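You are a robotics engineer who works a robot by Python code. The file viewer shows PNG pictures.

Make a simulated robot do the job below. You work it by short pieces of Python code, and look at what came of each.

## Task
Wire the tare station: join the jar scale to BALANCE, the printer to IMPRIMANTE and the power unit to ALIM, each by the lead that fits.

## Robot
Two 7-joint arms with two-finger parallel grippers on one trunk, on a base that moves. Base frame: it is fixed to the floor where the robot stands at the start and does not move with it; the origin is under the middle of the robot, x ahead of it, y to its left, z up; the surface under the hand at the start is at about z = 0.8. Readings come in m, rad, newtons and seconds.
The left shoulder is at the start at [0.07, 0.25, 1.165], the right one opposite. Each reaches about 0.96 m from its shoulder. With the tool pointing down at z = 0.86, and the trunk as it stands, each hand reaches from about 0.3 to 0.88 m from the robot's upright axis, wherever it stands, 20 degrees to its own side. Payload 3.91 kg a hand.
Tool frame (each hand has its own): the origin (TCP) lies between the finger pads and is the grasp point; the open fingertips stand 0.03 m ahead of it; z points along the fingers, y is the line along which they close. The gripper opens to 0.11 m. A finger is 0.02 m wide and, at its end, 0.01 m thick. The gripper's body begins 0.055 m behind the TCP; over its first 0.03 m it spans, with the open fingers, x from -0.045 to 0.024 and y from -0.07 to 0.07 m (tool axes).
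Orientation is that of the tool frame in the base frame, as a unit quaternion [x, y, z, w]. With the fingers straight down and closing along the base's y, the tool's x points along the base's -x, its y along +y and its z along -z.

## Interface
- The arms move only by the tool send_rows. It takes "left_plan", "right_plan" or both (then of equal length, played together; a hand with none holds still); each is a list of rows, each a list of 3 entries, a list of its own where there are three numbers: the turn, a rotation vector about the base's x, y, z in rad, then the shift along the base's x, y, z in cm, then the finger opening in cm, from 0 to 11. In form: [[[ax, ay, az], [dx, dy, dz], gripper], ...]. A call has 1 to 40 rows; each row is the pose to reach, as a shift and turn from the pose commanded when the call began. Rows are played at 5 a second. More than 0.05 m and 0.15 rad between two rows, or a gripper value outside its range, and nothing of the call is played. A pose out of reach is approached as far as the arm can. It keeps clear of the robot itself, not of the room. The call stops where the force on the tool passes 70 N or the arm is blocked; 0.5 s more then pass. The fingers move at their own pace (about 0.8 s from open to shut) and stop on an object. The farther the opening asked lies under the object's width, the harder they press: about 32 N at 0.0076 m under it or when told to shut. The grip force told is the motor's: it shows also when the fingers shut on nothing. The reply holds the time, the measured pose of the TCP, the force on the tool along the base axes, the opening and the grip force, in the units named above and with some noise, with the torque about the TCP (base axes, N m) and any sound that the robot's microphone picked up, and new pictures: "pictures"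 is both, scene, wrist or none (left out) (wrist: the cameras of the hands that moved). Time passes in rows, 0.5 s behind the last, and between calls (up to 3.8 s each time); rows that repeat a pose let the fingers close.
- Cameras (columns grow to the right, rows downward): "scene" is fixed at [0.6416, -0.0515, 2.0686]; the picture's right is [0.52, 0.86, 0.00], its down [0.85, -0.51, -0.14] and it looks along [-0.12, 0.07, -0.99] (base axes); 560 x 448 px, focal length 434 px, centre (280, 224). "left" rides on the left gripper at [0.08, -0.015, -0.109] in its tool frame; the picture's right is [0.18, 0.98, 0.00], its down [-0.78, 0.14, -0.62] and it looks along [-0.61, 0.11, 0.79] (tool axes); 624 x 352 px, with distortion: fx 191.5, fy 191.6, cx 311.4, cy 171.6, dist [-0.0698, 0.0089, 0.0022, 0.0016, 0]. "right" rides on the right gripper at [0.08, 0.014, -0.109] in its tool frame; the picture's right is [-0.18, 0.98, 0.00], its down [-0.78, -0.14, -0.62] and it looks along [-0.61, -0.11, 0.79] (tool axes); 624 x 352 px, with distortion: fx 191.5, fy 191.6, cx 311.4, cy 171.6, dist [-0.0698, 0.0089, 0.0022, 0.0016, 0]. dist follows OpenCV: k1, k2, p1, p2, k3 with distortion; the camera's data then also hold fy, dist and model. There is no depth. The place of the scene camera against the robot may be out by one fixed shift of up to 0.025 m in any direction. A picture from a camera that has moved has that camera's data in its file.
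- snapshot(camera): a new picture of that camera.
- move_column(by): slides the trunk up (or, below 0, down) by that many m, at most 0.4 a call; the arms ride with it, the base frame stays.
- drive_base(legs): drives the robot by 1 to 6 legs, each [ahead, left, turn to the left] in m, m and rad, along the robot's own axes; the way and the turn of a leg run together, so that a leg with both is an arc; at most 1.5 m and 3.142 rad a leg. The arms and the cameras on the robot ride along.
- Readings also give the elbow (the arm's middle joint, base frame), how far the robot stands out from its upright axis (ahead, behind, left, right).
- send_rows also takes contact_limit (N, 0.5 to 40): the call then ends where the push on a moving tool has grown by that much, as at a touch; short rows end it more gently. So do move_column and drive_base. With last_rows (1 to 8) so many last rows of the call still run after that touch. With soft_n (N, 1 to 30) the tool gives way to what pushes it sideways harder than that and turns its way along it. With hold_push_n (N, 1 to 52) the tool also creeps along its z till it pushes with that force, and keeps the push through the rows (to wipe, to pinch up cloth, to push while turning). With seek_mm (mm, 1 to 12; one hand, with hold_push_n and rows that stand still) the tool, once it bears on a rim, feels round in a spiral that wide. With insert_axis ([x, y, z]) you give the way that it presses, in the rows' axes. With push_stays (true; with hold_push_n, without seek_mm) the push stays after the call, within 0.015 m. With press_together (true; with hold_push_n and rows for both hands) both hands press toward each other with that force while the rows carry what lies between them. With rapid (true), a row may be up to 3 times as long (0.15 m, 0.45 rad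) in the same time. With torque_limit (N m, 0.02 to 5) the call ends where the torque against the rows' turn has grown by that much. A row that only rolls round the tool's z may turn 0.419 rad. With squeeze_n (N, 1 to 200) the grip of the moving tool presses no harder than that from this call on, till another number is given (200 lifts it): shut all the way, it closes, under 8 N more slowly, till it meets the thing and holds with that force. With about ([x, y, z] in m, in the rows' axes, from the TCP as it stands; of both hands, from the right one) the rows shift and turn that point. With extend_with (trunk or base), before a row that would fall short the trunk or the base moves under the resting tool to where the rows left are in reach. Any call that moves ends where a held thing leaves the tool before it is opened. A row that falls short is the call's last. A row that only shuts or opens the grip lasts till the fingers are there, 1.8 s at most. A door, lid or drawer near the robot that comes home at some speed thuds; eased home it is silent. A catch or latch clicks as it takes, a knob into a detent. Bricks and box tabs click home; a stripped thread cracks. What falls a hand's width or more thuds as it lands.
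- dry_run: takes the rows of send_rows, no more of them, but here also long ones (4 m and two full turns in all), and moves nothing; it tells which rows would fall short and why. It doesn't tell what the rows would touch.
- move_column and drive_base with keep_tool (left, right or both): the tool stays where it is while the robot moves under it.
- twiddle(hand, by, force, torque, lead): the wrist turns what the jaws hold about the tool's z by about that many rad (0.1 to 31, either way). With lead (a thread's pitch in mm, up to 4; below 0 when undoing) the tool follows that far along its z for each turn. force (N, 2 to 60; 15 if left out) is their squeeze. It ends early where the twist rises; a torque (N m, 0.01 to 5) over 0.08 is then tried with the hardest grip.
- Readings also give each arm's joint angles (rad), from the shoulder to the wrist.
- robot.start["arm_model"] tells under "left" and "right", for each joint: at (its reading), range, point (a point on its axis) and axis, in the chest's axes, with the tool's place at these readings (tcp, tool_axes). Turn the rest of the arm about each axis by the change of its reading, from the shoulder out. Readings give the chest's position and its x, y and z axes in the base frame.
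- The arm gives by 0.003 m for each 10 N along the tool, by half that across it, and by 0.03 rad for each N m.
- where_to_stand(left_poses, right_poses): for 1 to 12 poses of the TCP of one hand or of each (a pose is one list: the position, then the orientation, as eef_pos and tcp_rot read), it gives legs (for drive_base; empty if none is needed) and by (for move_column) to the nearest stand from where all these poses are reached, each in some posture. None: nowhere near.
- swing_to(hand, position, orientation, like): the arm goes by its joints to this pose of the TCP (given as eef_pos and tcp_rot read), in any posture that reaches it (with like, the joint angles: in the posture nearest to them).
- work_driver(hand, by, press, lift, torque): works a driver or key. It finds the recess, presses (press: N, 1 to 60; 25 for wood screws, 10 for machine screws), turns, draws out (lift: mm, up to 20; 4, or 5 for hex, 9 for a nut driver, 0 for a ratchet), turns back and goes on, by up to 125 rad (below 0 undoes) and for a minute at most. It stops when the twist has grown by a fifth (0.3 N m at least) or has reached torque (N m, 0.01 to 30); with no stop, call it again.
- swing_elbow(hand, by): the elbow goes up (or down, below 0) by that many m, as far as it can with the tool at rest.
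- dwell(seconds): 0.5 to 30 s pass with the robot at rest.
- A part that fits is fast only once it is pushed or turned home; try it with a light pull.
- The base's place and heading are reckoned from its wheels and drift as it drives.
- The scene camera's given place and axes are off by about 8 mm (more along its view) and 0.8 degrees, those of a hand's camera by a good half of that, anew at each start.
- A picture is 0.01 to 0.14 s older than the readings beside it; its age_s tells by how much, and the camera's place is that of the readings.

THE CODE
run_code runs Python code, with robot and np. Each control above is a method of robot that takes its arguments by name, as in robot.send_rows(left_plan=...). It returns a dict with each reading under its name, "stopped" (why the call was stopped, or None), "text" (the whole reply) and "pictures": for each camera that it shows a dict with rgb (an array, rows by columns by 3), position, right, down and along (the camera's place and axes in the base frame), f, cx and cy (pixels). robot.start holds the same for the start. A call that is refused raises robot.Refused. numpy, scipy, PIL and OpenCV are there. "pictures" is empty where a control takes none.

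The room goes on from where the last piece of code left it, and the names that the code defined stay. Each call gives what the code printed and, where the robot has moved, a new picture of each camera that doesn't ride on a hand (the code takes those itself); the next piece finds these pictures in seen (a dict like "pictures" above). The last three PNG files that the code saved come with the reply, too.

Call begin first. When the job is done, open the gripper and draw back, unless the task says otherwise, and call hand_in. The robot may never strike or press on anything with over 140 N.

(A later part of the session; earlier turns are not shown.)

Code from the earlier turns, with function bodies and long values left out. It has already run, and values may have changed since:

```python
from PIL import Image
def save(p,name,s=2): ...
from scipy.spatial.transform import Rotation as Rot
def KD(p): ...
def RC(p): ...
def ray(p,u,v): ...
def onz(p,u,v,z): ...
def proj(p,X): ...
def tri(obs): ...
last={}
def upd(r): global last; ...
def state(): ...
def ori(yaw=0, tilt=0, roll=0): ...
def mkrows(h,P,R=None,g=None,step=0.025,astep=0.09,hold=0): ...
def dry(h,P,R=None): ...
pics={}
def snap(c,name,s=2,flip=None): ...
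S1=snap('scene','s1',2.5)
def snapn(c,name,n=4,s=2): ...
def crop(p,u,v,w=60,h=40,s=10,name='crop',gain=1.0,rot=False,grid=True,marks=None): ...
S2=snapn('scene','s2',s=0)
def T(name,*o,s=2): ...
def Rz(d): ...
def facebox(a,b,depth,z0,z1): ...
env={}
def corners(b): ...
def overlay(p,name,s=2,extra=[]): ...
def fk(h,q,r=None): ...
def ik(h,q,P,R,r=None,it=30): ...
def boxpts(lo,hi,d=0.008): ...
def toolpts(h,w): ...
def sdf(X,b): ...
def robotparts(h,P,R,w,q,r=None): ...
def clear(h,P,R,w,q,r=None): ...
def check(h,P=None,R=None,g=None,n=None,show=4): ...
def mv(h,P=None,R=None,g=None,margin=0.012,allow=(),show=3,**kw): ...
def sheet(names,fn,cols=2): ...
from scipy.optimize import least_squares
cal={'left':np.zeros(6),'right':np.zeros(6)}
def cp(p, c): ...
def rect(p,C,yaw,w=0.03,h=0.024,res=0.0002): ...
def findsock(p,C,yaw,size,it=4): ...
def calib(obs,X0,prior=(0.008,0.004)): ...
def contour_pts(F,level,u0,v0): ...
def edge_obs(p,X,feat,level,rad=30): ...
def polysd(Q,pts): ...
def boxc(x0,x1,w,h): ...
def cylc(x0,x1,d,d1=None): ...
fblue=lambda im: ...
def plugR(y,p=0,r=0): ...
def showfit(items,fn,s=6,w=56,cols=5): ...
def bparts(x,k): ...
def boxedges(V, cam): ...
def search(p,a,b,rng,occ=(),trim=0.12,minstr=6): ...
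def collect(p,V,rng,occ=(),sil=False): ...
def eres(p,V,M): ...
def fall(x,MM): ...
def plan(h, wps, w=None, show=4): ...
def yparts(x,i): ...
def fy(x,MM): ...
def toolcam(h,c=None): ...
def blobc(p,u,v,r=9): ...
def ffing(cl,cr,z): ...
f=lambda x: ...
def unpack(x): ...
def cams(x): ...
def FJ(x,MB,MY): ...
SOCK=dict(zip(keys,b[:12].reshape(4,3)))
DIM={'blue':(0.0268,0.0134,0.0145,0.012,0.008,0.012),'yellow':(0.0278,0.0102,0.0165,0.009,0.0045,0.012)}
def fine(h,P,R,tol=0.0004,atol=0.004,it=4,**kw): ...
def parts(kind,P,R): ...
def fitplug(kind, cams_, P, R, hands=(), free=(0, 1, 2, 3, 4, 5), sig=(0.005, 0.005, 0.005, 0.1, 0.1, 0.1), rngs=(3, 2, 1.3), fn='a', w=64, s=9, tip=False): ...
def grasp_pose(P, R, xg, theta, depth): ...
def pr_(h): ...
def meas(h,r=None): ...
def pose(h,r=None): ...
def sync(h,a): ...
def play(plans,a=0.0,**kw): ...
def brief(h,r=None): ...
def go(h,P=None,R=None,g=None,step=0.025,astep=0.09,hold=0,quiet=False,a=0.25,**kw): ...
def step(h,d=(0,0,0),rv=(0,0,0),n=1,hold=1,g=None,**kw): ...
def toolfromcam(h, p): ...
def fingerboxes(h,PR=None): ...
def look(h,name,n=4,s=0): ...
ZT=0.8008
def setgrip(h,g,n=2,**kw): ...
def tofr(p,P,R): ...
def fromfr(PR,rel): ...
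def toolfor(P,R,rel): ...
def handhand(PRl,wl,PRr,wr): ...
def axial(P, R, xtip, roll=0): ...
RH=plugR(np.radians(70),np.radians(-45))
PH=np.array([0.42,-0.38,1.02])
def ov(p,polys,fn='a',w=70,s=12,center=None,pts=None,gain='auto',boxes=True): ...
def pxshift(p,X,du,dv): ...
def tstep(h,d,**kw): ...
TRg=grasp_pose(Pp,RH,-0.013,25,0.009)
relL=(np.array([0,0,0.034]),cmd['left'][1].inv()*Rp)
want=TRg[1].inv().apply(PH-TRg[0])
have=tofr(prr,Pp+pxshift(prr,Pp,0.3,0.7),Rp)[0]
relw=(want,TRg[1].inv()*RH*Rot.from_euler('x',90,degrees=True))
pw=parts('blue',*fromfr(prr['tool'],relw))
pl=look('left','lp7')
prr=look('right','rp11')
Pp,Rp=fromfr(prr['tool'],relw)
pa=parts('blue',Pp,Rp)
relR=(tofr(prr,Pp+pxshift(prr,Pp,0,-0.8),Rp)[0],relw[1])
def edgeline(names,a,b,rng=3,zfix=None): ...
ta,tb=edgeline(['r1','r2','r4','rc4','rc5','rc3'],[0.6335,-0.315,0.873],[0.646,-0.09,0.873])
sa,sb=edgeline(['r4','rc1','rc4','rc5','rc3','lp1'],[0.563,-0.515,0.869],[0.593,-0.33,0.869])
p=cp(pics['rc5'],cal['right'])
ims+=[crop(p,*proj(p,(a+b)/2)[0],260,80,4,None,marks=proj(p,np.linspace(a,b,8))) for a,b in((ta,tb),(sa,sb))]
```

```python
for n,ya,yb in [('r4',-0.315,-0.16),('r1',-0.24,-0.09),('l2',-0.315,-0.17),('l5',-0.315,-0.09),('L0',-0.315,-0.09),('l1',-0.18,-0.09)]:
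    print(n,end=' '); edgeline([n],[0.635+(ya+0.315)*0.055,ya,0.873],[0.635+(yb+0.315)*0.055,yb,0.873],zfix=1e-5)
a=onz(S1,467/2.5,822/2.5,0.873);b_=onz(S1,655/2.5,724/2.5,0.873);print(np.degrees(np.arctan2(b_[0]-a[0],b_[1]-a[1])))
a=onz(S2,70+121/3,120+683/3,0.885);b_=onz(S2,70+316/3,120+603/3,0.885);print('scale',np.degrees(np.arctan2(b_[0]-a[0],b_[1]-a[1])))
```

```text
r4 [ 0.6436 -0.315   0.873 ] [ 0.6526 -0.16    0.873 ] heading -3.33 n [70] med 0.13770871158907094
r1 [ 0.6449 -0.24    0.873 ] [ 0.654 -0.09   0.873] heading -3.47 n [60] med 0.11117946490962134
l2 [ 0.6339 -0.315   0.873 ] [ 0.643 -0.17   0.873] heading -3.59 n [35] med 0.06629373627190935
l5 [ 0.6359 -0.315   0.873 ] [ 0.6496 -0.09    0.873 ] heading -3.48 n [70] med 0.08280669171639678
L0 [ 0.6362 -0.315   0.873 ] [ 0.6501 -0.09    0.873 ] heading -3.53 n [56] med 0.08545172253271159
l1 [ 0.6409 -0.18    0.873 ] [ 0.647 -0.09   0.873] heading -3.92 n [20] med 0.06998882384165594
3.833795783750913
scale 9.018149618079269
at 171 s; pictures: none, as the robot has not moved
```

```python
HEAD={'BAL':-3.5,'IMP':-3.5,'ALIM':-3.5,'scale':-9.4}
SOCK['BAL']=np.array([0.6335,-0.276,0.840])
env['scale']=facebox([0.5605,-0.512],[0.592,-0.322],0.18,0.8,0.886)
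def inspose(kind,rel,sock,gap,off=(0,0),roll=90):
    # tool pose with the plug's tip 'gap' before the face; off = (left, up)
    L,W,H,tl,tw,th=DIM[kind]; Rf=Rz(HEAD[sock])
    P=SOCK[sock]+Rf.apply([-gap-tl-L/2,off[0],off[1]])
    return toolfor(P,Rf*Rot.from_euler('x',roll,degrees=True),rel)
TI=inspose('blue',relR,'BAL',0.018,(0,-0.006))
wps=[([0.46,-0.39,0.98],ori(35,45)),([0.52,-0.31,0.93],ori(5,28)),(TI[0]+[0,0,0.03],TI[1]),TI]
plan('right',wps+[inspose('blue',relR,'BAL',-0.012)])
for P,R in wps: mv('right',P,R,step=0.018,margin=0.01)
prr=look('right','ri1',s=2)
pa=parts('blue',*fromfr(prr['tool'],relR))
def sockpoly(k,size,C=None):
    C=SOCK[k] if C is None else C
    return C+Rz(HEAD[k]).apply([[0,a*size[0]/2,b*size[1]/2] for a,b in((-1,-1),(1,-1),(1,1),(-1,1))])
ov(prr,[pa[0],pa[2],sockpoly('BAL',(0.014,0.010))],'a',w=80,s=11,center=pa[2].mean(0))
```

```text
[ 0.46 -0.39  0.98] [('finger-scale', 116, 1.0), ('finger-table', 152, 1.0), ('cam-table', 153, 0.1), ('body-scale', 159, 1.0)] e0.000 [ 0.77  1.75 -1.02  2.28  1.54 -0.52 -0.05]
[ 0.52 -0.31  0.93] [('finger-scale', 51, 1.0), ('body-sign', 63, 1.0), ('finger-term', 94, 1.0), ('wrist-sign', 96, 1.0)] e0.000 [ 0.86  1.17 -0.97  2.24  0.94 -1.37  0.91]
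[ 0.5688 -0.2721  0.8836] [('finger-scale', 26, 0.7), ('wrist-sign', 33, 1.0), ('cam-sign', 44, 1.0), ('finger-term', 45, 1.0)] e0.000 [ 0.88  0.94 -1.04  2.06  0.82 -1.48  1.04]
[ 0.5688 -0.2721  0.8536] [('finger-table', 22, 1.0), ('finger-scale', 29, 0.3), ('wrist-sign', 33, 0.3), ('body-scale', 37, 1.0)] e0.000 [ 0.84  0.93 -1.06  2.03  0.78 -1.42  1.04]
[ 0.5988 -0.274   0.8596] [('finger-term', 15, 1.0), ('finger-scale', 23, 0.7), ('finger-table', 24, 0.3), ('body-scale', 29, 1.0)] e0.000 [ 0.88  0.89 -1.06  1.94  0.8  -1.42  0.99]
  clr [('finger-scale', 116, 1.0), ('finger-table', 152, 1.0), ('cam-table', 153, 0.1)] ikerr 0.000 q [ 0.77  1.75 -1.02  2.28  1.54 -0.52 -0.05]
right t 173.8 pos [ 0.4588 -0.391   0.9782] cmd-meas [0.9 0.8 1.3] F [-0.5, -0.1, -0.5] T [0.0, 0.05, 0.01] w 0.0146 gf 32.0 stop None
  clr [('finger-scale', 51, 1.0), ('body-sign', 63, 1.0), ('finger-term', 94, 1.0)] ikerr 0.000 q [ 0.86  1.17 -0.97  2.24  0.94 -1.37  0.91]
right t 175.6 pos [ 0.5202 -0.3103  0.9309] cmd-meas [-0.1  0.2 -0.7] F [0.0, 0.5, 0.4] T [0.02, 0.01, 0.0] w 0.0146 gf 31.6 stop None
  clr [('finger-scale', 25, 0.7), ('wrist-sign', 33, 1.0), ('cam-sign', 44, 1.0)] ikerr 0.000 q [ 0.87  0.94 -1.03  2.06  0.83 -1.48  1.03]
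right t 177.2 pos [ 0.5677 -0.272   0.8835] cmd-meas [ 0.8 -0.1  0.1] F [0.0, -0.9, 0.1] T [-0.04, 0.02, -0.01] w 0.0146 gf 32.2 stop None
  clr [('finger-table', 22, 1.0), ('finger-scale', 29, 1.0), ('wrist-sign', 33, 0.3)] ikerr 0.000 q [ 0.84  0.94 -1.07  2.03  0.78 -1.42  1.05]
right t 178.2 pos [ 0.5695 -0.2732  0.8539] cmd-meas [-0.5  0.8 -0.2] F [-1.1, -0.3, -0.6] T [0.03, -0.01, -0.02] w 0.0146 gf 32.2 stop None
at 179 s; pictures: scene, ri1.png, a.png
```

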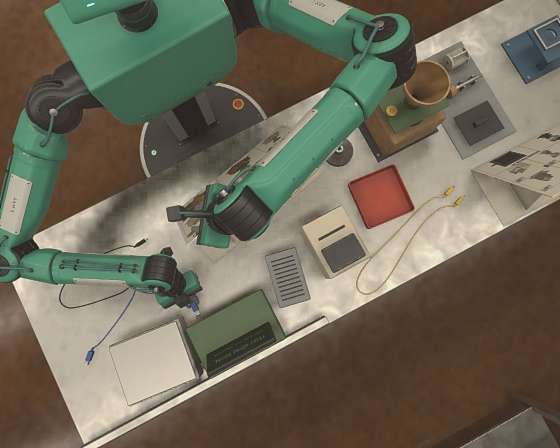

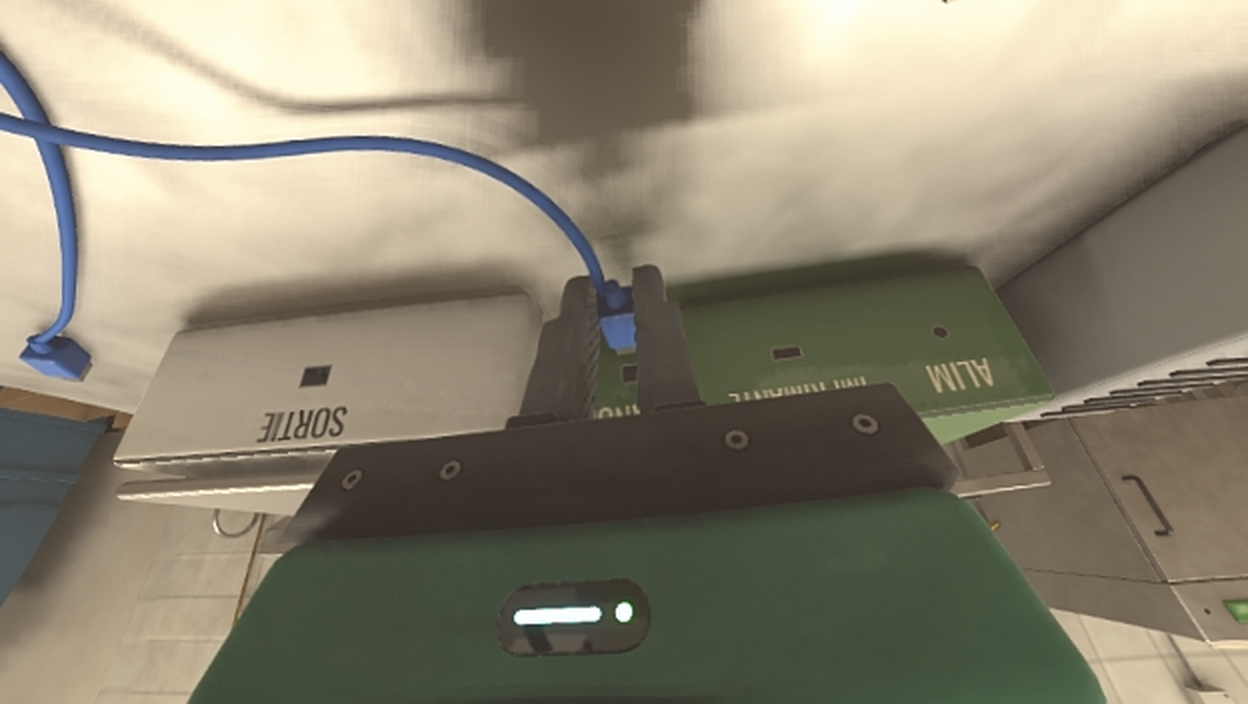

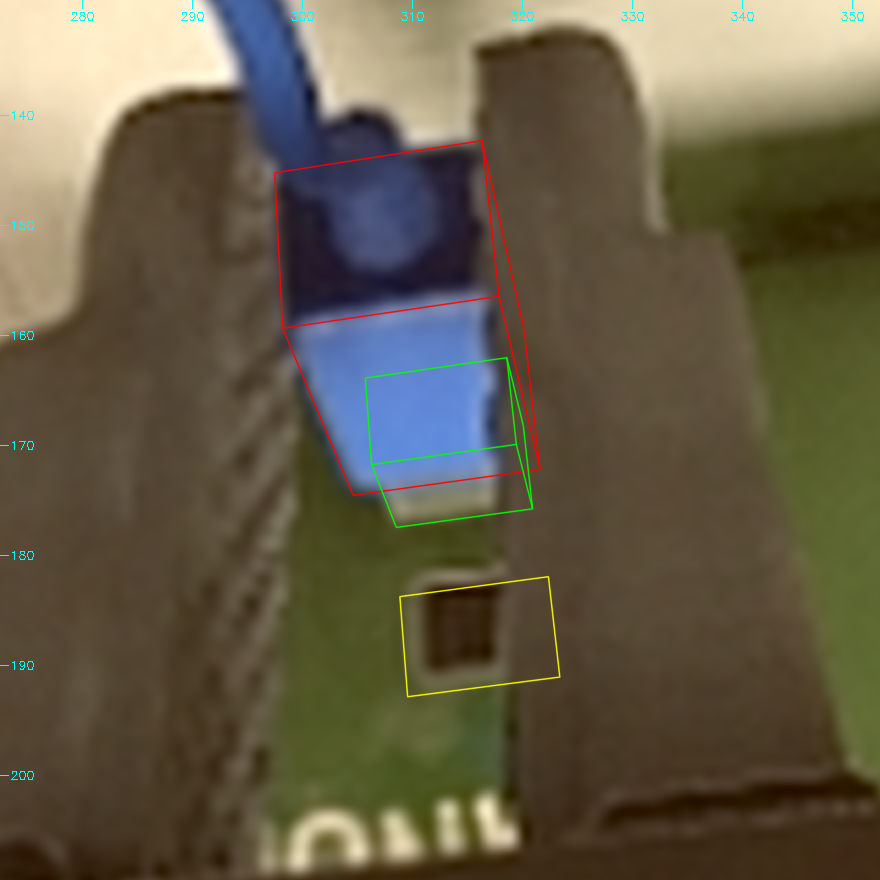

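```python
SZ={'BAL':(0.014,0.010),'scale':(0.014,0.010),'IMP':(0.013,0.006),'ALIM':(0.007,0.007)}
t_=Rz(-3.5).apply([0,1,0]); SP=0.0765
SOCK['IMP']=np.array([0.6382,-0.2000,0.840]);SOCK['BAL']=SOCK['IMP']-t_*SP;SOCK['ALIM']=SOCK['IMP']+t_*SP
def locate(p,refs,sig=0.0015,extra=[]):
    O=[(SOCK[k],findsock(p,SOCK[k],HEAD[k],SZ[k])[0]) for k in refs]+list(extra)
    fun=lambda x:np.r_[np.ravel([(proj(p,X+x)[0]-uv)/0.2 for X,uv in O]),x/sig]
    s_=least_squares(fun,np.zeros(3),x_scale=0.001); print(' world shift mm',(s_.x*1000).round(1),'res px',(s_.fun[:-3]*0.2).round(2))
    return s_.x
def tiperr(p,kind,rel,sock,shift):
    P,R=fromfr(p['tool'],rel); L,W,H,tl,tw,th=DIM[kind]
    tip=P+R.apply([L/2+tl,0,0]); Rf=Rz(HEAD[sock]); e=Rf.inv().apply(tip-SOCK[sock]-shift)
    print(' tip vs socket mm (fwd,left,up)',(e*1000).round(1),'axis',Rf.inv().apply(R.apply([1,0,0])).round(3),'wide',Rf.inv().apply(R.apply([0,0,1])).round(3)); return e
sh=locate(prr,['IMP','ALIM'])
e=tiperr(prr,'blue',relR,'BAL',sh)
a1=ov(prr,[sockpoly('BAL',(0.0124,0.0084),SOCK['BAL']+sh)],None,w=40,s=14)
Rf=Rz(HEAD['BAL'])
step('right',Rf.apply(np.array([-0.006,0,0])-e),n=4,hold=2,contact_limit=4); brief('right')
prr=look('right','ri2'); sh=locate(prr,['IMP','ALIM']); e=tiperr(prr,'blue',relR,'BAL',sh)
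pa=parts('blue',*fromfr(prr['tool'],relR))
a2=ov(prr,[pa[2],sockpoly('BAL',(0.0124,0.0084),SOCK['BAL']+sh)],None,w=40,s=14)
Image.fromarray(np.hstack([a1,a2])).save('a.png')
```

```text
world shift mm [ 1.8  0.8 -1.9] res px [-0.13  0.07  0.11 -0.05]
 tip vs socket mm (fwd,left,up) [-20.4   0.9  -5.2] axis [ 1.    -0.002 -0.002] wide [-0.002 -1.    -0.   ]
right t 180.2 pos [ 0.5835 -0.272   0.8601] cmd-meas [-0.2 -2.2 -1.2] F [0.1, 0.5, -0.5] T [-0.01, 0.01, 0.0] w 0.0146 gf 31.9 stop None
 world shift mm [ 1.7 -0.5 -1.6] res px [-0.07  0.05  0.08 -0.04]
 tip vs socket mm (fwd,left,up) [-5.9  0.7  0.6] axis [ 1.    -0.004 -0.001] wide [-0.004 -1.     0.   ]
at 181 s; pictures: scene, a.png
```

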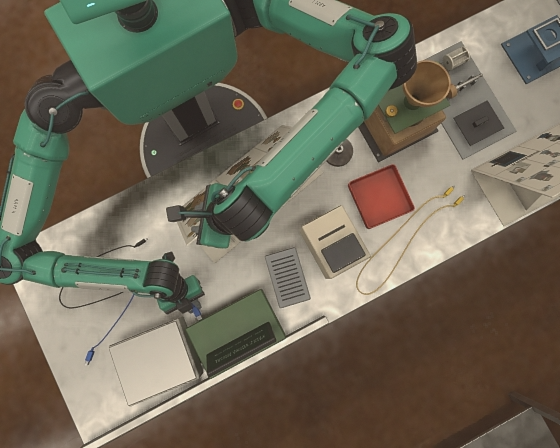

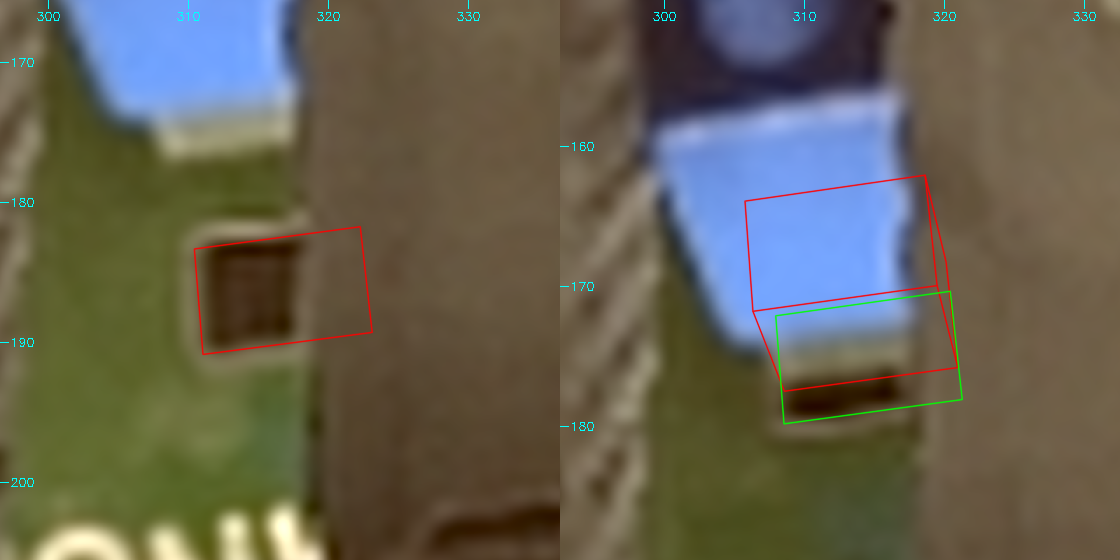

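```python
step('right',Rf.apply([0.002,-0.0003,-0.0008]),hold=2)
prr=look('right','ri3'); sh=locate(prr,['IMP','ALIM']); e=tiperr(prr,'blue',relR,'BAL',sh)
r=step('right',Rf.apply([0.017,0,0]),n=17,hold=0,contact_limit=7); brief('right')
prr=look('right','ri4',s=2); brief('right'); sh=locate(prr,['IMP','ALIM'],sig=0.003); e=tiperr(prr,'blue',relR,'BAL',sh)
pa=parts('blue',*fromfr(prr['tool'],relR))
ov(prr,[pa[0],sockpoly('BAL',(0.0124,0.0084),SOCK['BAL']+sh)],'a',w=60,s=14)
print(r['text'][-400:])
```

```text
world shift mm [ 1.6 -0.9 -1.3] res px [-0.06  0.01  0.07 -0.  ]
 tip vs socket mm (fwd,left,up) [-3.8  0.7  0.4] axis [ 1.    -0.002 -0.001] wide [-0.002 -1.     0.001]
right t 184.4 pos [ 0.5911 -0.2729  0.8601] cmd-meas [0. 0. 0.] F [0.2, 0.2, 0.5] T [0.03, -0.03, 0.03] w 0.0146 gf 31.9 stop stopped in row 10 (right hand): the force on the tool changed by as much as was asked; the commanded pose now lies on the row's line, as far along as the tool got
right t 184.9 pos [ 0.591  -0.2729  0.8599] cmd-meas [0.1 0.  0.2] F [-0.9, 0.5, 2.8] T [0.03, -0.08, 0.04] w 0.0146 gf 32.1 stop None
 world shift mm [ 2.6  0.1 -2.9] res px [-0.04 -0.03  0.04  0.04]
 tip vs socket mm (fwd,left,up) [2.5 0.3 1.4] axis [1.    0.    0.003] wide [ 0. -1. -0.]
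heading: [-0.0026, 0.0015, -0.003]
stands out: [0.614, 0.29, 0.392, 0.639]
chest position: [0.0043, -0.002, 1.1654]
chest axes: [[1.0, 0.0002, -0.0036], [-0.0002, 1.0, 0.0011], [0.0036, -0.0011, 1.0]]
stops so far: 1, the hardest at 94 N
stopped in row 10 (right hand): the force on the tool changed by as much as was asked; the commanded pose now lies on the row's line, as far along as the tool got
at 185 s; pictures: scene, ri4.png, a.png
```

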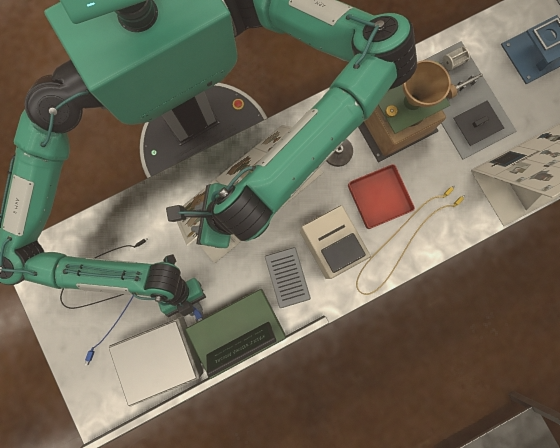

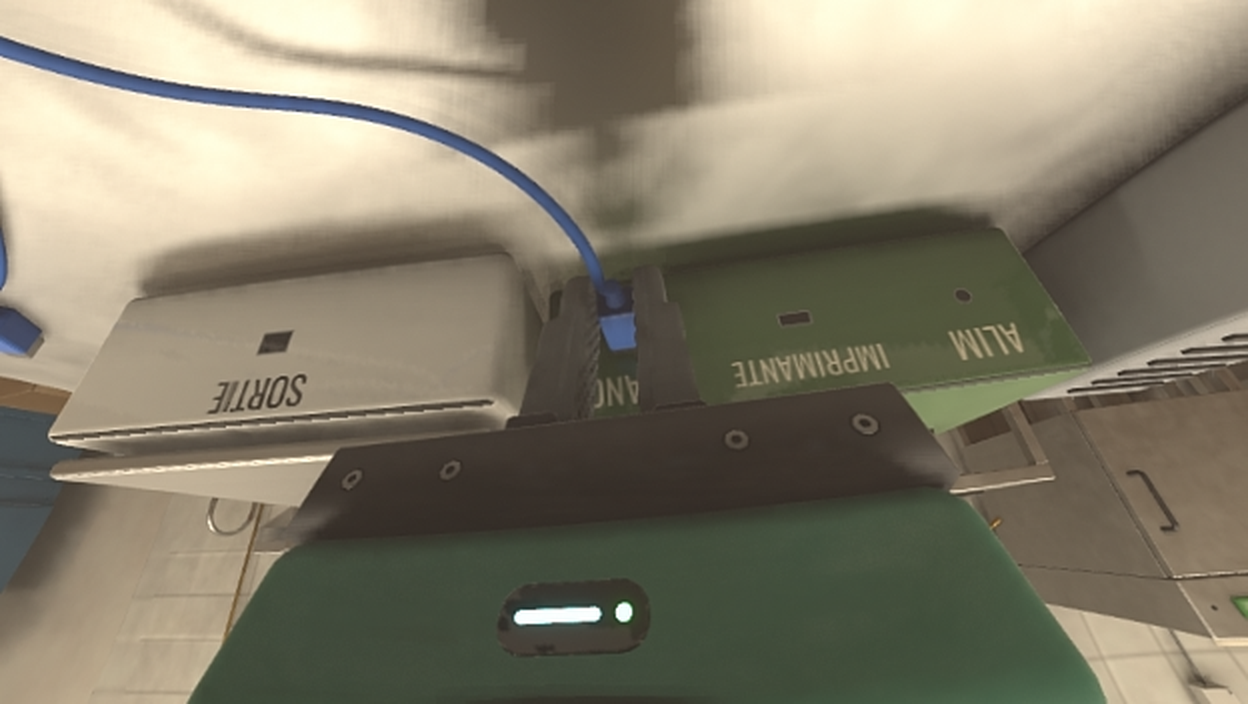

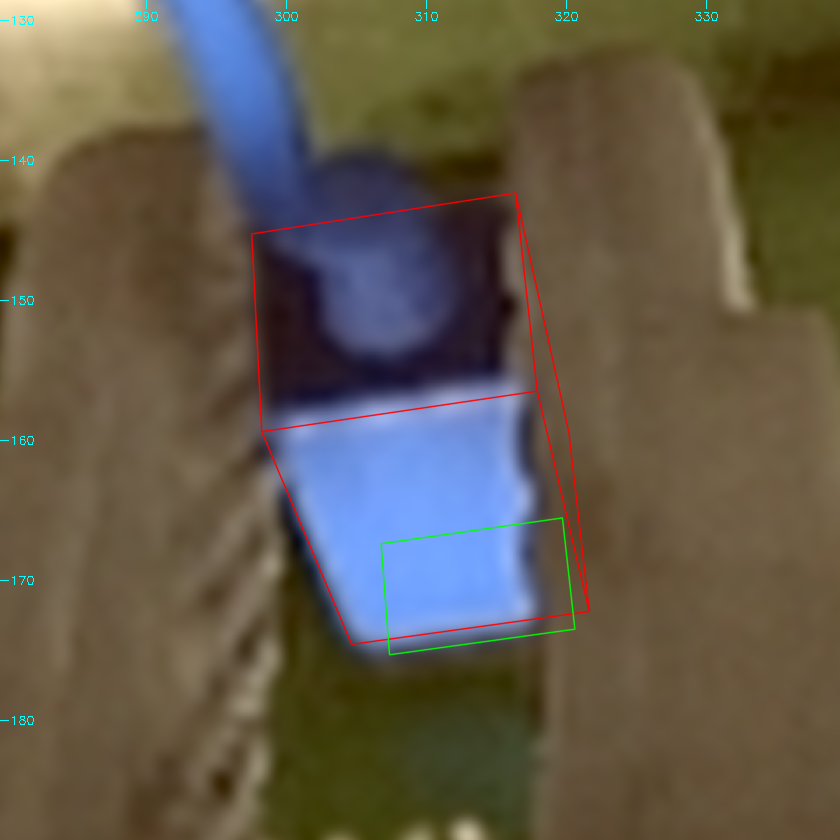

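```python
def force(h,t=0.6):
    r=upd(robot.dwell(seconds=t)); return np.array(r[h+'_wrist_force']),np.array(r[h+'_wrist_torque'])
r=step('right',Rf.apply([0.012,0,0.0006]),n=12,hold=0,contact_limit=12); brief('right')
print(force('right'))
prr=look('right','ri5'); sh=locate(prr,['IMP','ALIM'],sig=0.003); e=tiperr(prr,'blue',relR,'BAL',sh)
pa=parts('blue',*fromfr(prr['tool'],relR))
ov(prr,[pa[0],sockpoly('BAL',(0.0124,0.0084),SOCK['BAL']+sh)],'a',w=60,s=14)
print(r['text'][-300:])
```

```text
right t 187.1 pos [ 0.5946 -0.2752  0.8593] cmd-meas [0. 0. 0.] F [2.6, -0.1, 1.3] T [0.0, -0.07, 0.02] w 0.0146 gf 32.2 stop stopped in row 9 (right hand): the force on the tool changed by as much as was asked; the commanded pose now lies on the row's line, as far along as the tool got
(array([ 3.9, -0.6,  0.4]), array([-0.02, -0.04,  0.05]))
 world shift mm [ 2.1 -0.6 -2.4] res px [-0.03 -0.02  0.03  0.02]
 tip vs socket mm (fwd,left,up) [5.3 0.4 1.8] axis [ 1.    -0.     0.001] wide [-0.    -1.     0.001]
, -0.0022, 1.1654]
chest axes: [[1.0, 0.0005, -0.004], [-0.0005, 1.0, 0.0012], [0.004, -0.0012, 1.0]]
stops so far: 1, the hardest at 94 N
stopped in row 9 (right hand): the force on the tool changed by as much as was asked; the commanded pose now lies on the row's line, as far along as the tool got
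at 188 s; pictures: scene, a.png
```

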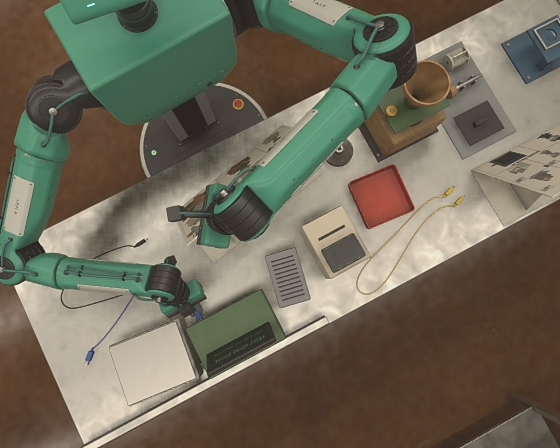

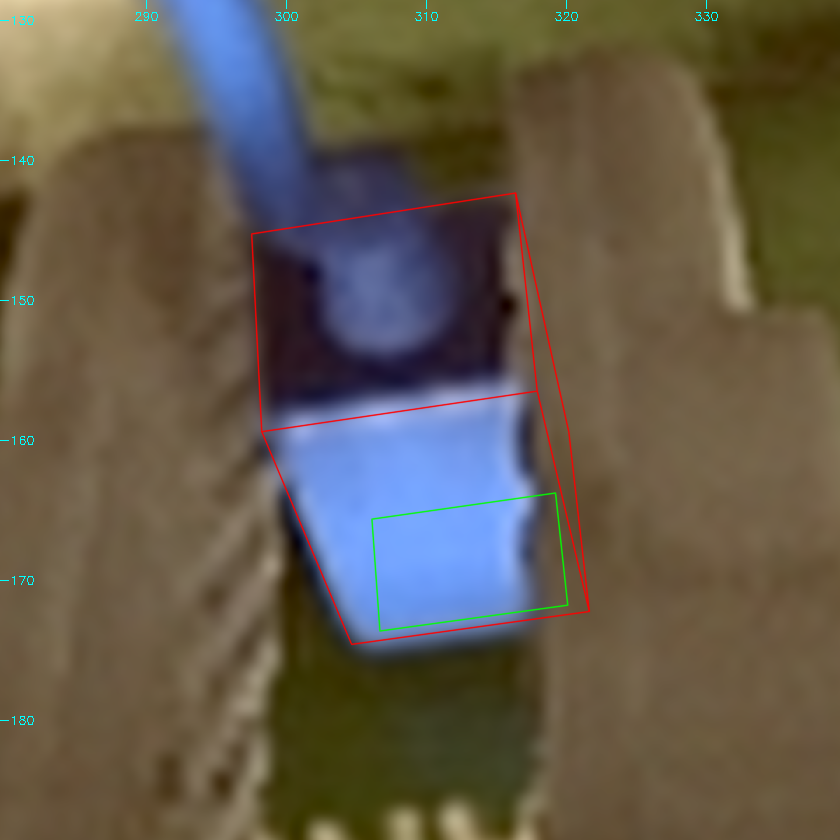

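```python
SP=0.075; SOCK['BAL']=SOCK['IMP']-t_*SP;SOCK['ALIM']=SOCK['IMP']+t_*SP
for n in ['ri1c','ri2c','ri3c','ri4c','ri5c']:
    sh=locate(pics[n],['IMP','ALIM'],sig=0.004); e=tiperr(pics[n],'blue',relR,'BAL',sh)
r=step('right',Rf.apply([0.012,0,0]),n=12,hold=0,contact_limit=22); brief('right')
print(force('right'))
prr=look('right','ri6'); sh=locate(prr,['IMP','ALIM'],sig=0.004); e=tiperr(prr,'blue',relR,'BAL',sh)
pa=parts('blue',*fromfr(prr['tool'],relR))
ov(prr,[pa[0],sockpoly('BAL',(0.0124,0.0084),SOCK['BAL']+sh)],'a',w=60,s=14)
print(r['text'][-300:])
```

```text
world shift mm [-1.2  0.2 -0.6] res px [ 0.01  0.04 -0.01 -0.04]
 tip vs socket mm (fwd,left,up) [-17.5   0.3  -6.4] axis [ 1.    -0.002 -0.002] wide [-0.002 -1.    -0.   ]
 world shift mm [-1.3 -1.3 -0.2] res px [ 0.01  0.03 -0.01 -0.03]
 tip vs socket mm (fwd,left,up) [-3.   0.1 -0.8] axis [ 1.    -0.004 -0.001] wide [-0.004 -1.     0.   ]
 world shift mm [-1.4 -1.7  0.1] res px [ 0.01 -0.01 -0.01  0.01]
 tip vs socket mm (fwd,left,up) [-0.9  0.2 -1. ] axis [ 1.    -0.002 -0.001] wide [-0.002 -1.     0.001]
 world shift mm [-0.4 -0.8 -1.3] res px [-0.   -0.04  0.01  0.04]
 tip vs socket mm (fwd,left,up) [ 5.4 -0.1 -0.2] axis [1.    0.    0.003] wide [ 0. -1. -0.]
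 world shift mm [-0.8 -1.5 -0.9] res px [ 0.   -0.03 -0.    0.03]
 tip vs socket mm (fwd,left,up) [8.3 0.  0.2] axis [ 1.    -0.     0.001] wide [-0.    -1.     0.001]
right t 191.3 pos [ 0.5971 -0.275   0.8601] cmd-meas [0. 0. 0.] F [-5.5, -0.1, 2.4] T [-0.02, 0.04, 0.0] w 0.0146 gf 31.8 stop stopped in row 12 (right hand): the force on the tool changed by as much as was asked; the commanded pose now lies on the row's line, as far along as the tool got
   >> heard: snap
(array([-4.3, -0.6,  1.9]), array([-0.01,  0.06,  0.01]))
 world shift mm [-0.7 -1.9 -1. ] res px [ 0.   -0.04  0.    0.04]
 tip vs socket mm (fwd,left,up) [11.   0.3 -0.1] axis [ 1.    -0.001 -0.005] wide [-0.001 -1.     0.003]
52]
chest axes: [[1.0, 0.0004, -0.0028], [-0.0004, 1.0, 0.0011], [0.0028, -0.0011, 1.0]]
heard: snap
stops so far: 1, the hardest at 94 N
stopped in row 12 (right hand): the force on the tool changed by as much as was asked; the commanded pose now lies on the row's line, as far along as the tool got
at 192 s; pictures: scene, a.png
```

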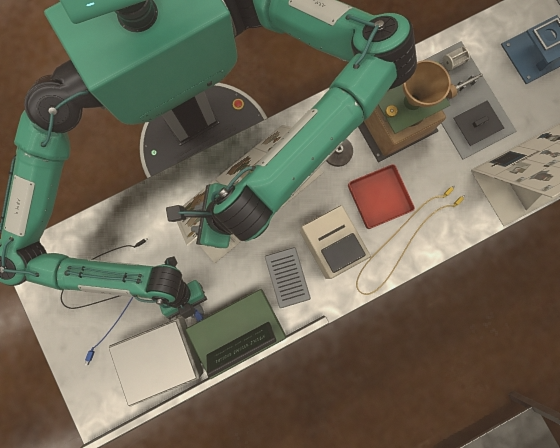

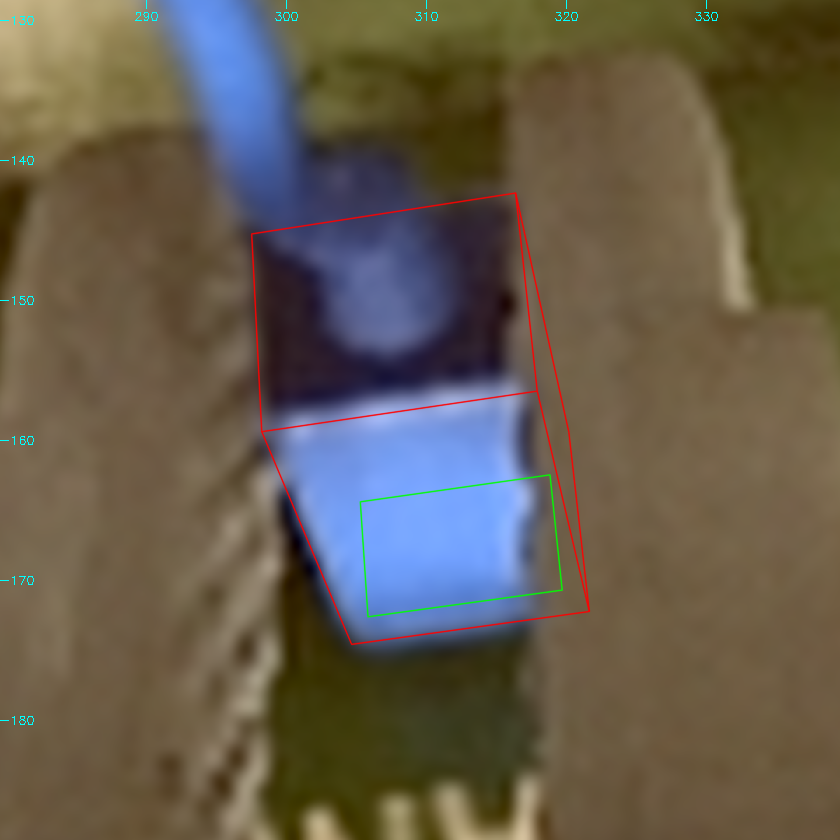

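```python
for i in range(4):
    step('right',Rf.apply([-0.0012,0,0])); F,_=force('right'); print(F)
    if F[0]>3.5: break
prr=look('right','ri7'); sh=locate(prr,['IMP','ALIM'],sig=0.004); e=tiperr(prr,'blue',relR,'BAL',sh)
step('right',Rf.apply([0.0012,0,0])); print(force('right'))
setgrip('right',3.2,4); brief('right')
tstep('right',[0,0,-0.03],n=4,contact_limit=5); brief('right')
prr=look('right','ri8',s=2)
mv('right',[0.50,-0.38,0.97],ori(0,5))
prr=look('right','r7',s=2)
```

```text
[2.3 2.7 3.3]
[3.6 3.  2.3]
 world shift mm [-0.6 -1.5 -0.8] res px [ 0.   -0.01 -0.    0.01]
 tip vs socket mm (fwd,left,up) [10.6  0.1 -0.1] axis [1.    0.002 0.004] wide [ 0.002 -1.    -0.002]
(array([1.3, 3.3, 3.1]), array([ 0.04, -0.11,  0.12]))
right t 198.7 pos [ 0.5962 -0.2755  0.8604] cmd-meas [-0.3  0.6 -0.3] F [0.0, -0.4, 0.5] T [-0.02, 0.03, -0.02] w 0.0318 gf 0.1 stop None
right t 200.4 pos [ 0.5847 -0.2766  0.8853] cmd-meas [-1.2  2.4  2.1] F [-0.2, -0.3, 0.1] T [0.0, 0.0, -0.02] w 0.0318 gf 0.1 stop None
  clr [('finger-scale', 5, 0.1), ('finger-term', 37, 0.1), ('wrist-sign', 46, 0.1)] ikerr 0.000 q [ 0.98  1.21 -0.89  2.06  1.39 -1.71  0.76]
Traceback (most recent call last):
  File "code54", line 10, in <module>
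    mv('right',[0.50,-0.38,0.97],ori(0,5))
    ~~^^^^^^^^^^^^^^^^^^^^^^^^^^^^^^^^^^^^
  File "code13", line 80, in mv
    if bad: raise Exception('clearance %s'%bad)
            ^^^^^^^^^^^^^^^^^^^^^^^^^^^^^^^^^^^
Exception: clearance [(('finger', 'scale'), (np.float64(0.004883692692764014), 0.14285714285714285))]
at 201 s; pictures: scene, ri8.png
```

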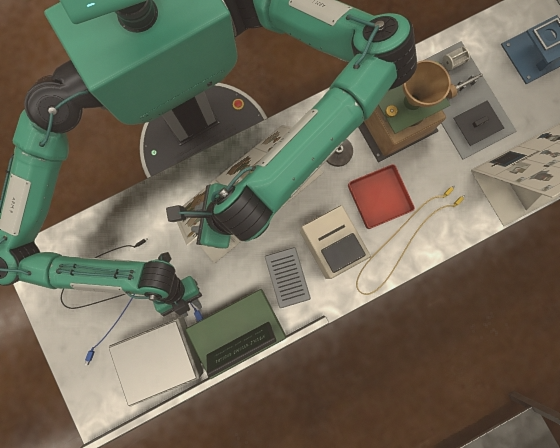

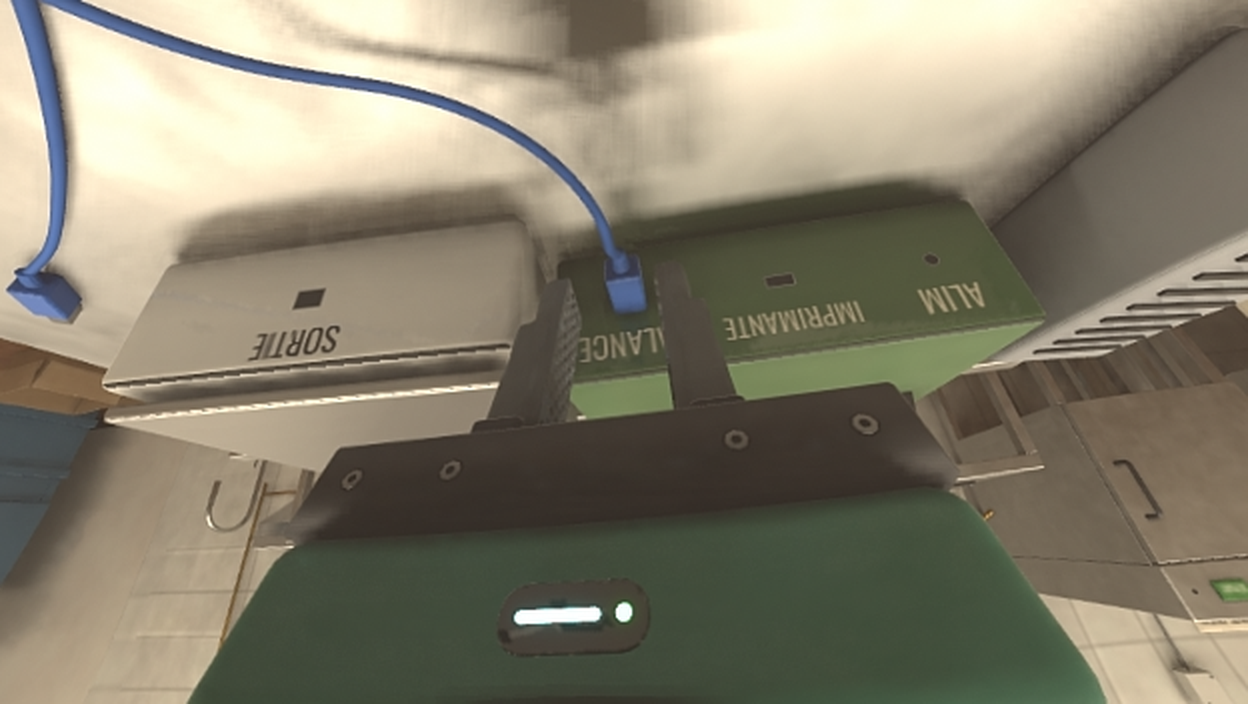

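```python
mv('right',[0.575,-0.277,0.95],ori(-3.5,15))
mv('right',[0.52,-0.45,0.98],ori(-10,-15))
prr=look('right','r7',s=2)
```

```text
clr [('finger-scale', 19, 0.3), ('finger-term', 33, 0.2), ('wrist-sign', 41, 0.2)] ikerr 0.000 q [ 1.02  0.9  -0.96  1.98  1.1  -1.7   0.96]
right t 202.5 pos [ 0.5762 -0.2792  0.9485] cmd-meas [-0.9  1.6  1.1] F [-0.1, 0.1, 0.1] T [0.03, 0.01, 0.0] w 0.0318 gf 0.0 stop None
  clr [('finger-scale', 39, 0.1), ('body-sign', 64, 0.1), ('cam-sign', 67, 0.1)] ikerr 0.000 q [ 1.04  1.13 -0.88  1.7   1.55 -2.01  0.7 ]
right t 204.6 pos [ 0.5212 -0.4492  0.9791] cmd-meas [-0.9 -0.6  0.7] F [-0.5, 0.5, -0.6] T [0.0, 0.02, 0.0] w 0.0318 gf 0.1 stop None
at 205 s; pictures: scene, r7.png
```

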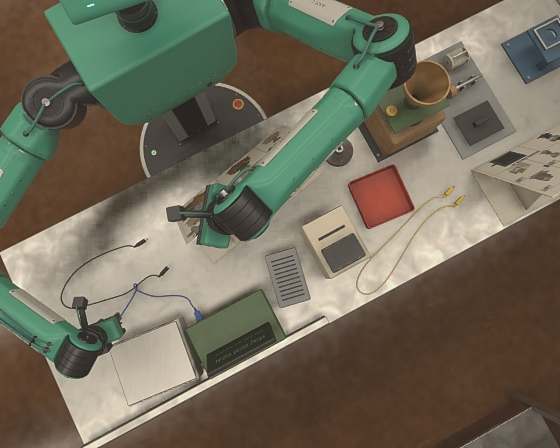

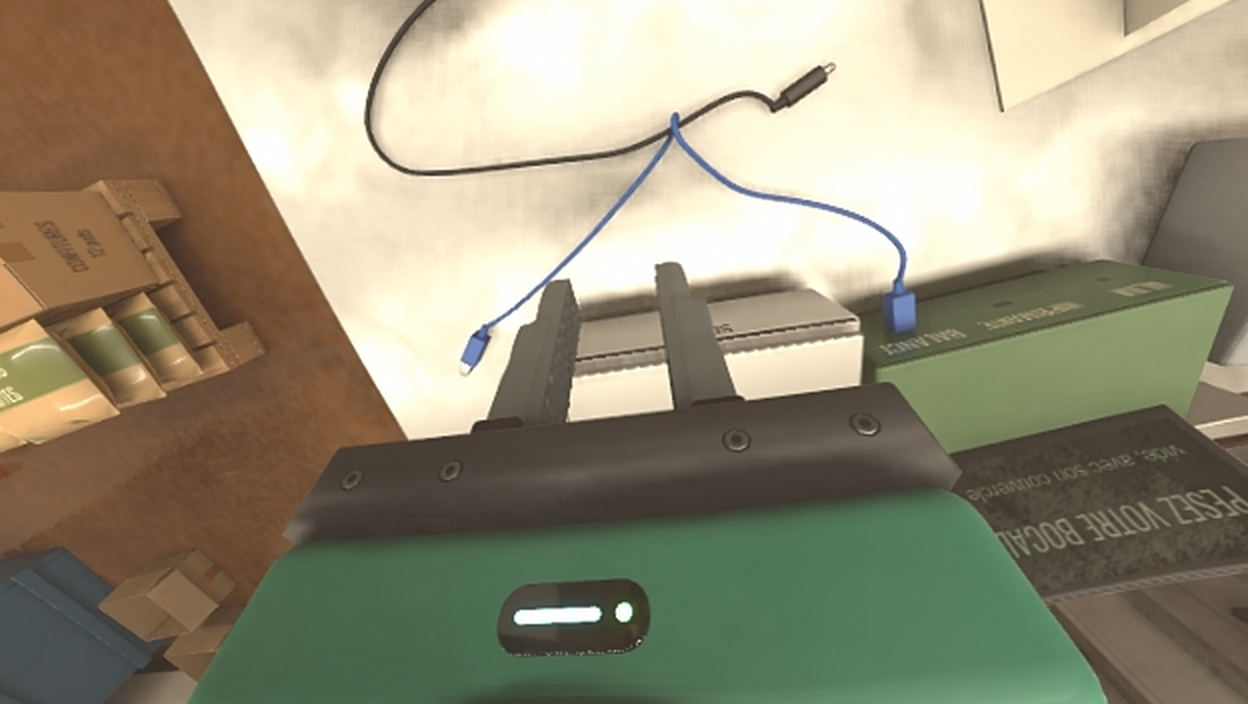

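```python
print(onz(prr,337.5,62,0.81),onz(prr,402,44,0.806),onz(prr,300,77,0.803),onz(prr,250,83,0.803),onz(prr,238,174,0.808))
mv('right',[0.455,-0.43,0.90],ori(55,10))
p=look('right','r8',s=2)
crop(p,*proj(p,[0.45,-0.40,0.81])[0],120,90,8,'a')
```

```text
[ 0.4505 -0.39    0.81  ] [ 0.4563 -0.3019  0.806 ] [ 0.4507 -0.4445  0.803 ] [ 0.4329 -0.5155  0.803 ] [ 0.5551 -0.5969  0.808 ]
  clr [('finger-scale', 66, 0.4), ('finger-table', 69, 1.0), ('body-scale', 86, 1.0)] ikerr 0.000 q [ 0.93  1.48 -1.12  2.08  1.5  -1.28 -0.38]
right t 208.4 pos [ 0.4569 -0.4297  0.8987] cmd-meas [-1.4 -0.2  1. ] F [1.0, 1.1, 0.9] T [-0.01, 0.0, -0.04] w 0.0318 gf 0.0 stop None
at 209 s; pictures: scene, r8.png, a.png
```

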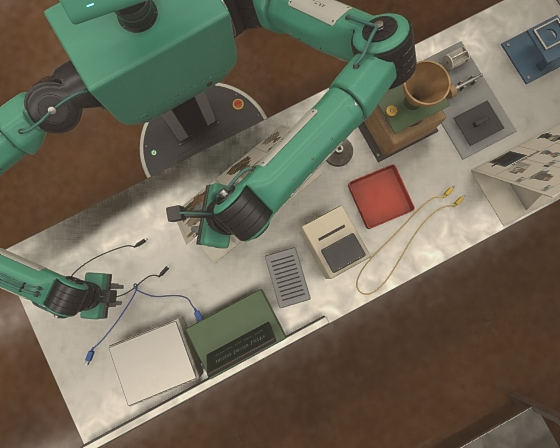

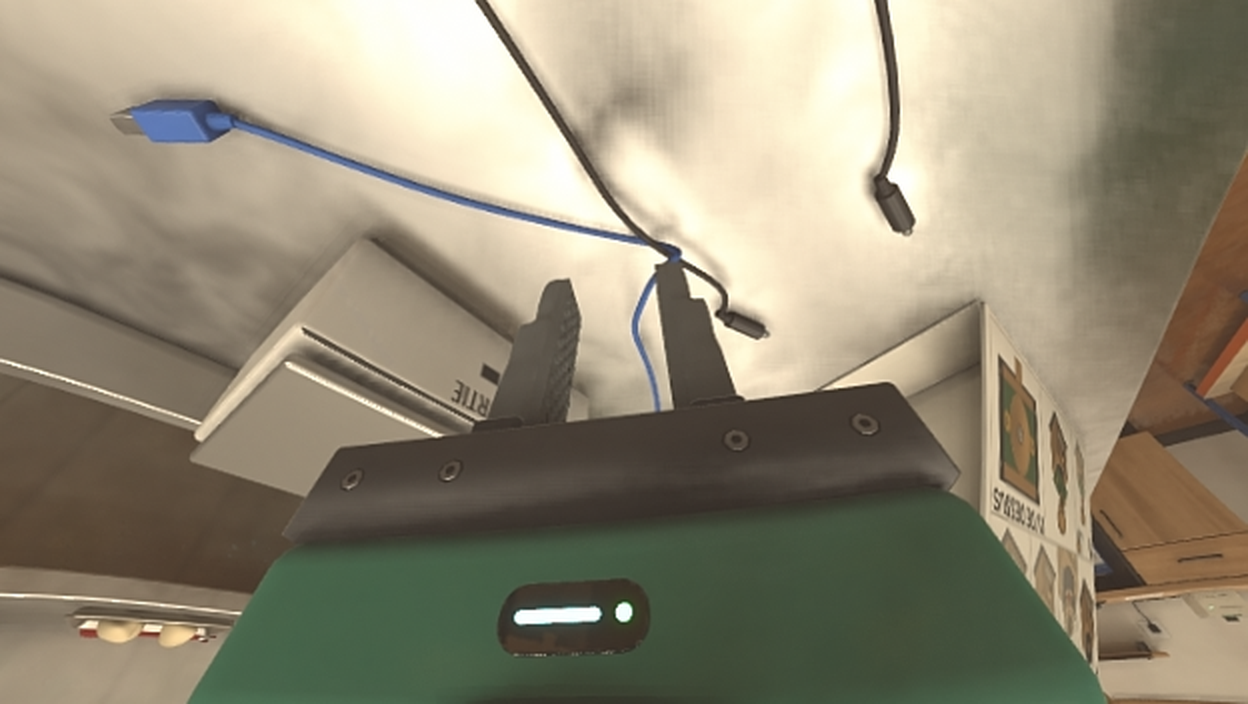

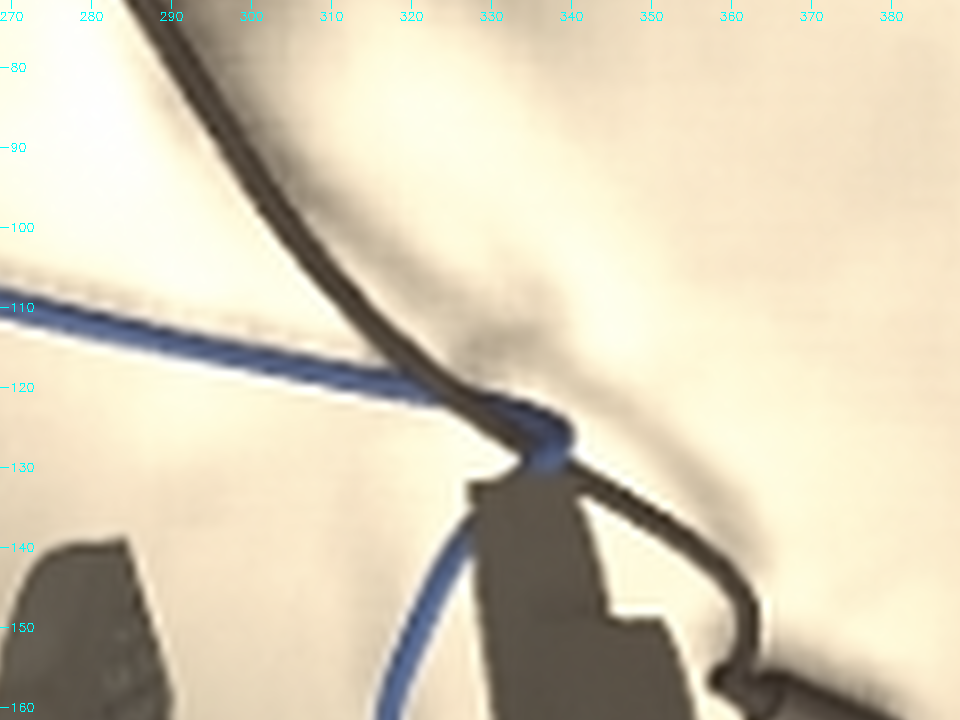

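```python
def fitplug(kind,cams_,P,R,sig=(0.005,0.005,0.005,0.1,0.1,0.1),rngs=(3,2,1.3),fn='a',w=64,s=9,useocc=True):
    sig=np.array(sig,float); P0,R0=np.array(P,float),R
    def pr(x): return P0+R0.apply(x[:3]),R0*Rot.from_rotvec(x[3:])
    x=np.zeros(6)
    for g in rngs:
        pa=parts(kind,*pr(x)); Ms=[]
        for p in cams_:
            occ=[proj(p,pa[1])]+([proj(p,f_) for f_ in p.get('occ',[])] if useocc else [])
            Ms.append(collect(p,pa[0],g,occ))
        def fun(x):
            e=np.concatenate([eres(p,parts(kind,*pr(x))[0],M)/0.5 for p,M in zip(cams_,Ms)])
            return np.r_[0.5*np.sign(e)*np.sqrt(2*(np.sqrt(1+e*e)-1)),x/sig]
        s_=least_squares(fun,x,x_scale=0.001); x=s_.x
    print('fit d(mm)',(x[:3]*1000).round(1),'rot',x[3:].round(3),'n',[len(M) for M in Ms],'rms px',(np.sqrt(np.mean(s_.fun[:-6]**2))).round(2))
    if fn: showfit([(p,parts(kind,*pr(x)),M[:,3:5]) for p,M in zip(cams_,Ms)],fn,s=s,w=w,cols=min(2,len(cams_)))
    return pr(x)
Pp=np.array([0.5551,-0.5975,ZT+0.0075]); Rp=plugR(np.radians(-56))
G,RG=grasp_pose(Pp,Rp,-0.011,0,0.005)
mv('right',[0.50,-0.52,0.93],ori(0,0))
mv('right',G+[0,0,0.08],RG)
mv('right',G+[0,0,0.035],RG,step=0.012)
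p=look('right','rq1')
P1,R1=fitplug('blue',[p],Pp,Rp,sig=(0.005,0.005,0.0003,0.01,0.01,0.2),rngs=(5,3,2,1.3),w=80)
print(P1,R1.as_euler('ZYX',degrees=True))
```

```text
clr [('finger-scale', 53, 1.0), ('finger-table', 70, 0.1), ('body-scale', 85, 0.1)] ikerr 0.000 q [ 1.    1.4  -1.04  1.81  1.47 -1.56  0.39]
right t 211.5 pos [ 0.5    -0.52    0.9274] cmd-meas [0. 0. 2.] F [-0.1, -0.1, -0.2] T [-0.05, 0.02, 0.03] w 0.0318 gf 0.0 stop None
  clr [('finger-scale', 26, 0.4), ('body-scale', 83, 1.0), ('finger-table', 83, 1.0)] ikerr 0.000 q [ 1.05  1.31 -1.08  1.51  1.44 -1.55  1.15]
right t 214.1 pos [ 0.55   -0.5888  0.9127] cmd-meas [-0.8  0.3  0.4] F [0.1, 0.1, 0.8] T [-0.03, 0.01, 0.01] w 0.0318 gf 0.1 stop None
  clr [('finger-table', 38, 1.0), ('body-scale', 39, 1.0), ('finger-scale', 45, 1.0)] ikerr 0.000 q [ 0.97  1.29 -1.07  1.49  1.42 -1.47  1.14]
right t 216.0 pos [ 0.5483 -0.5882  0.869 ] cmd-meas [ 0.5 -0.1 -0.5] F [0.6, -1.0, 0.3] T [-0.02, 0.02, 0.0] w 0.0318 gf 0.1 stop None
fit d(mm) [-1.3  1.2  0. ] rot [ 0.002 -0.002  0.121] n [59] rms px 0.17
[ 0.5554 -0.5958  0.8083] [-49.0871  -0.0958   0.1132]
at 217 s; pictures: scene, a.png
```

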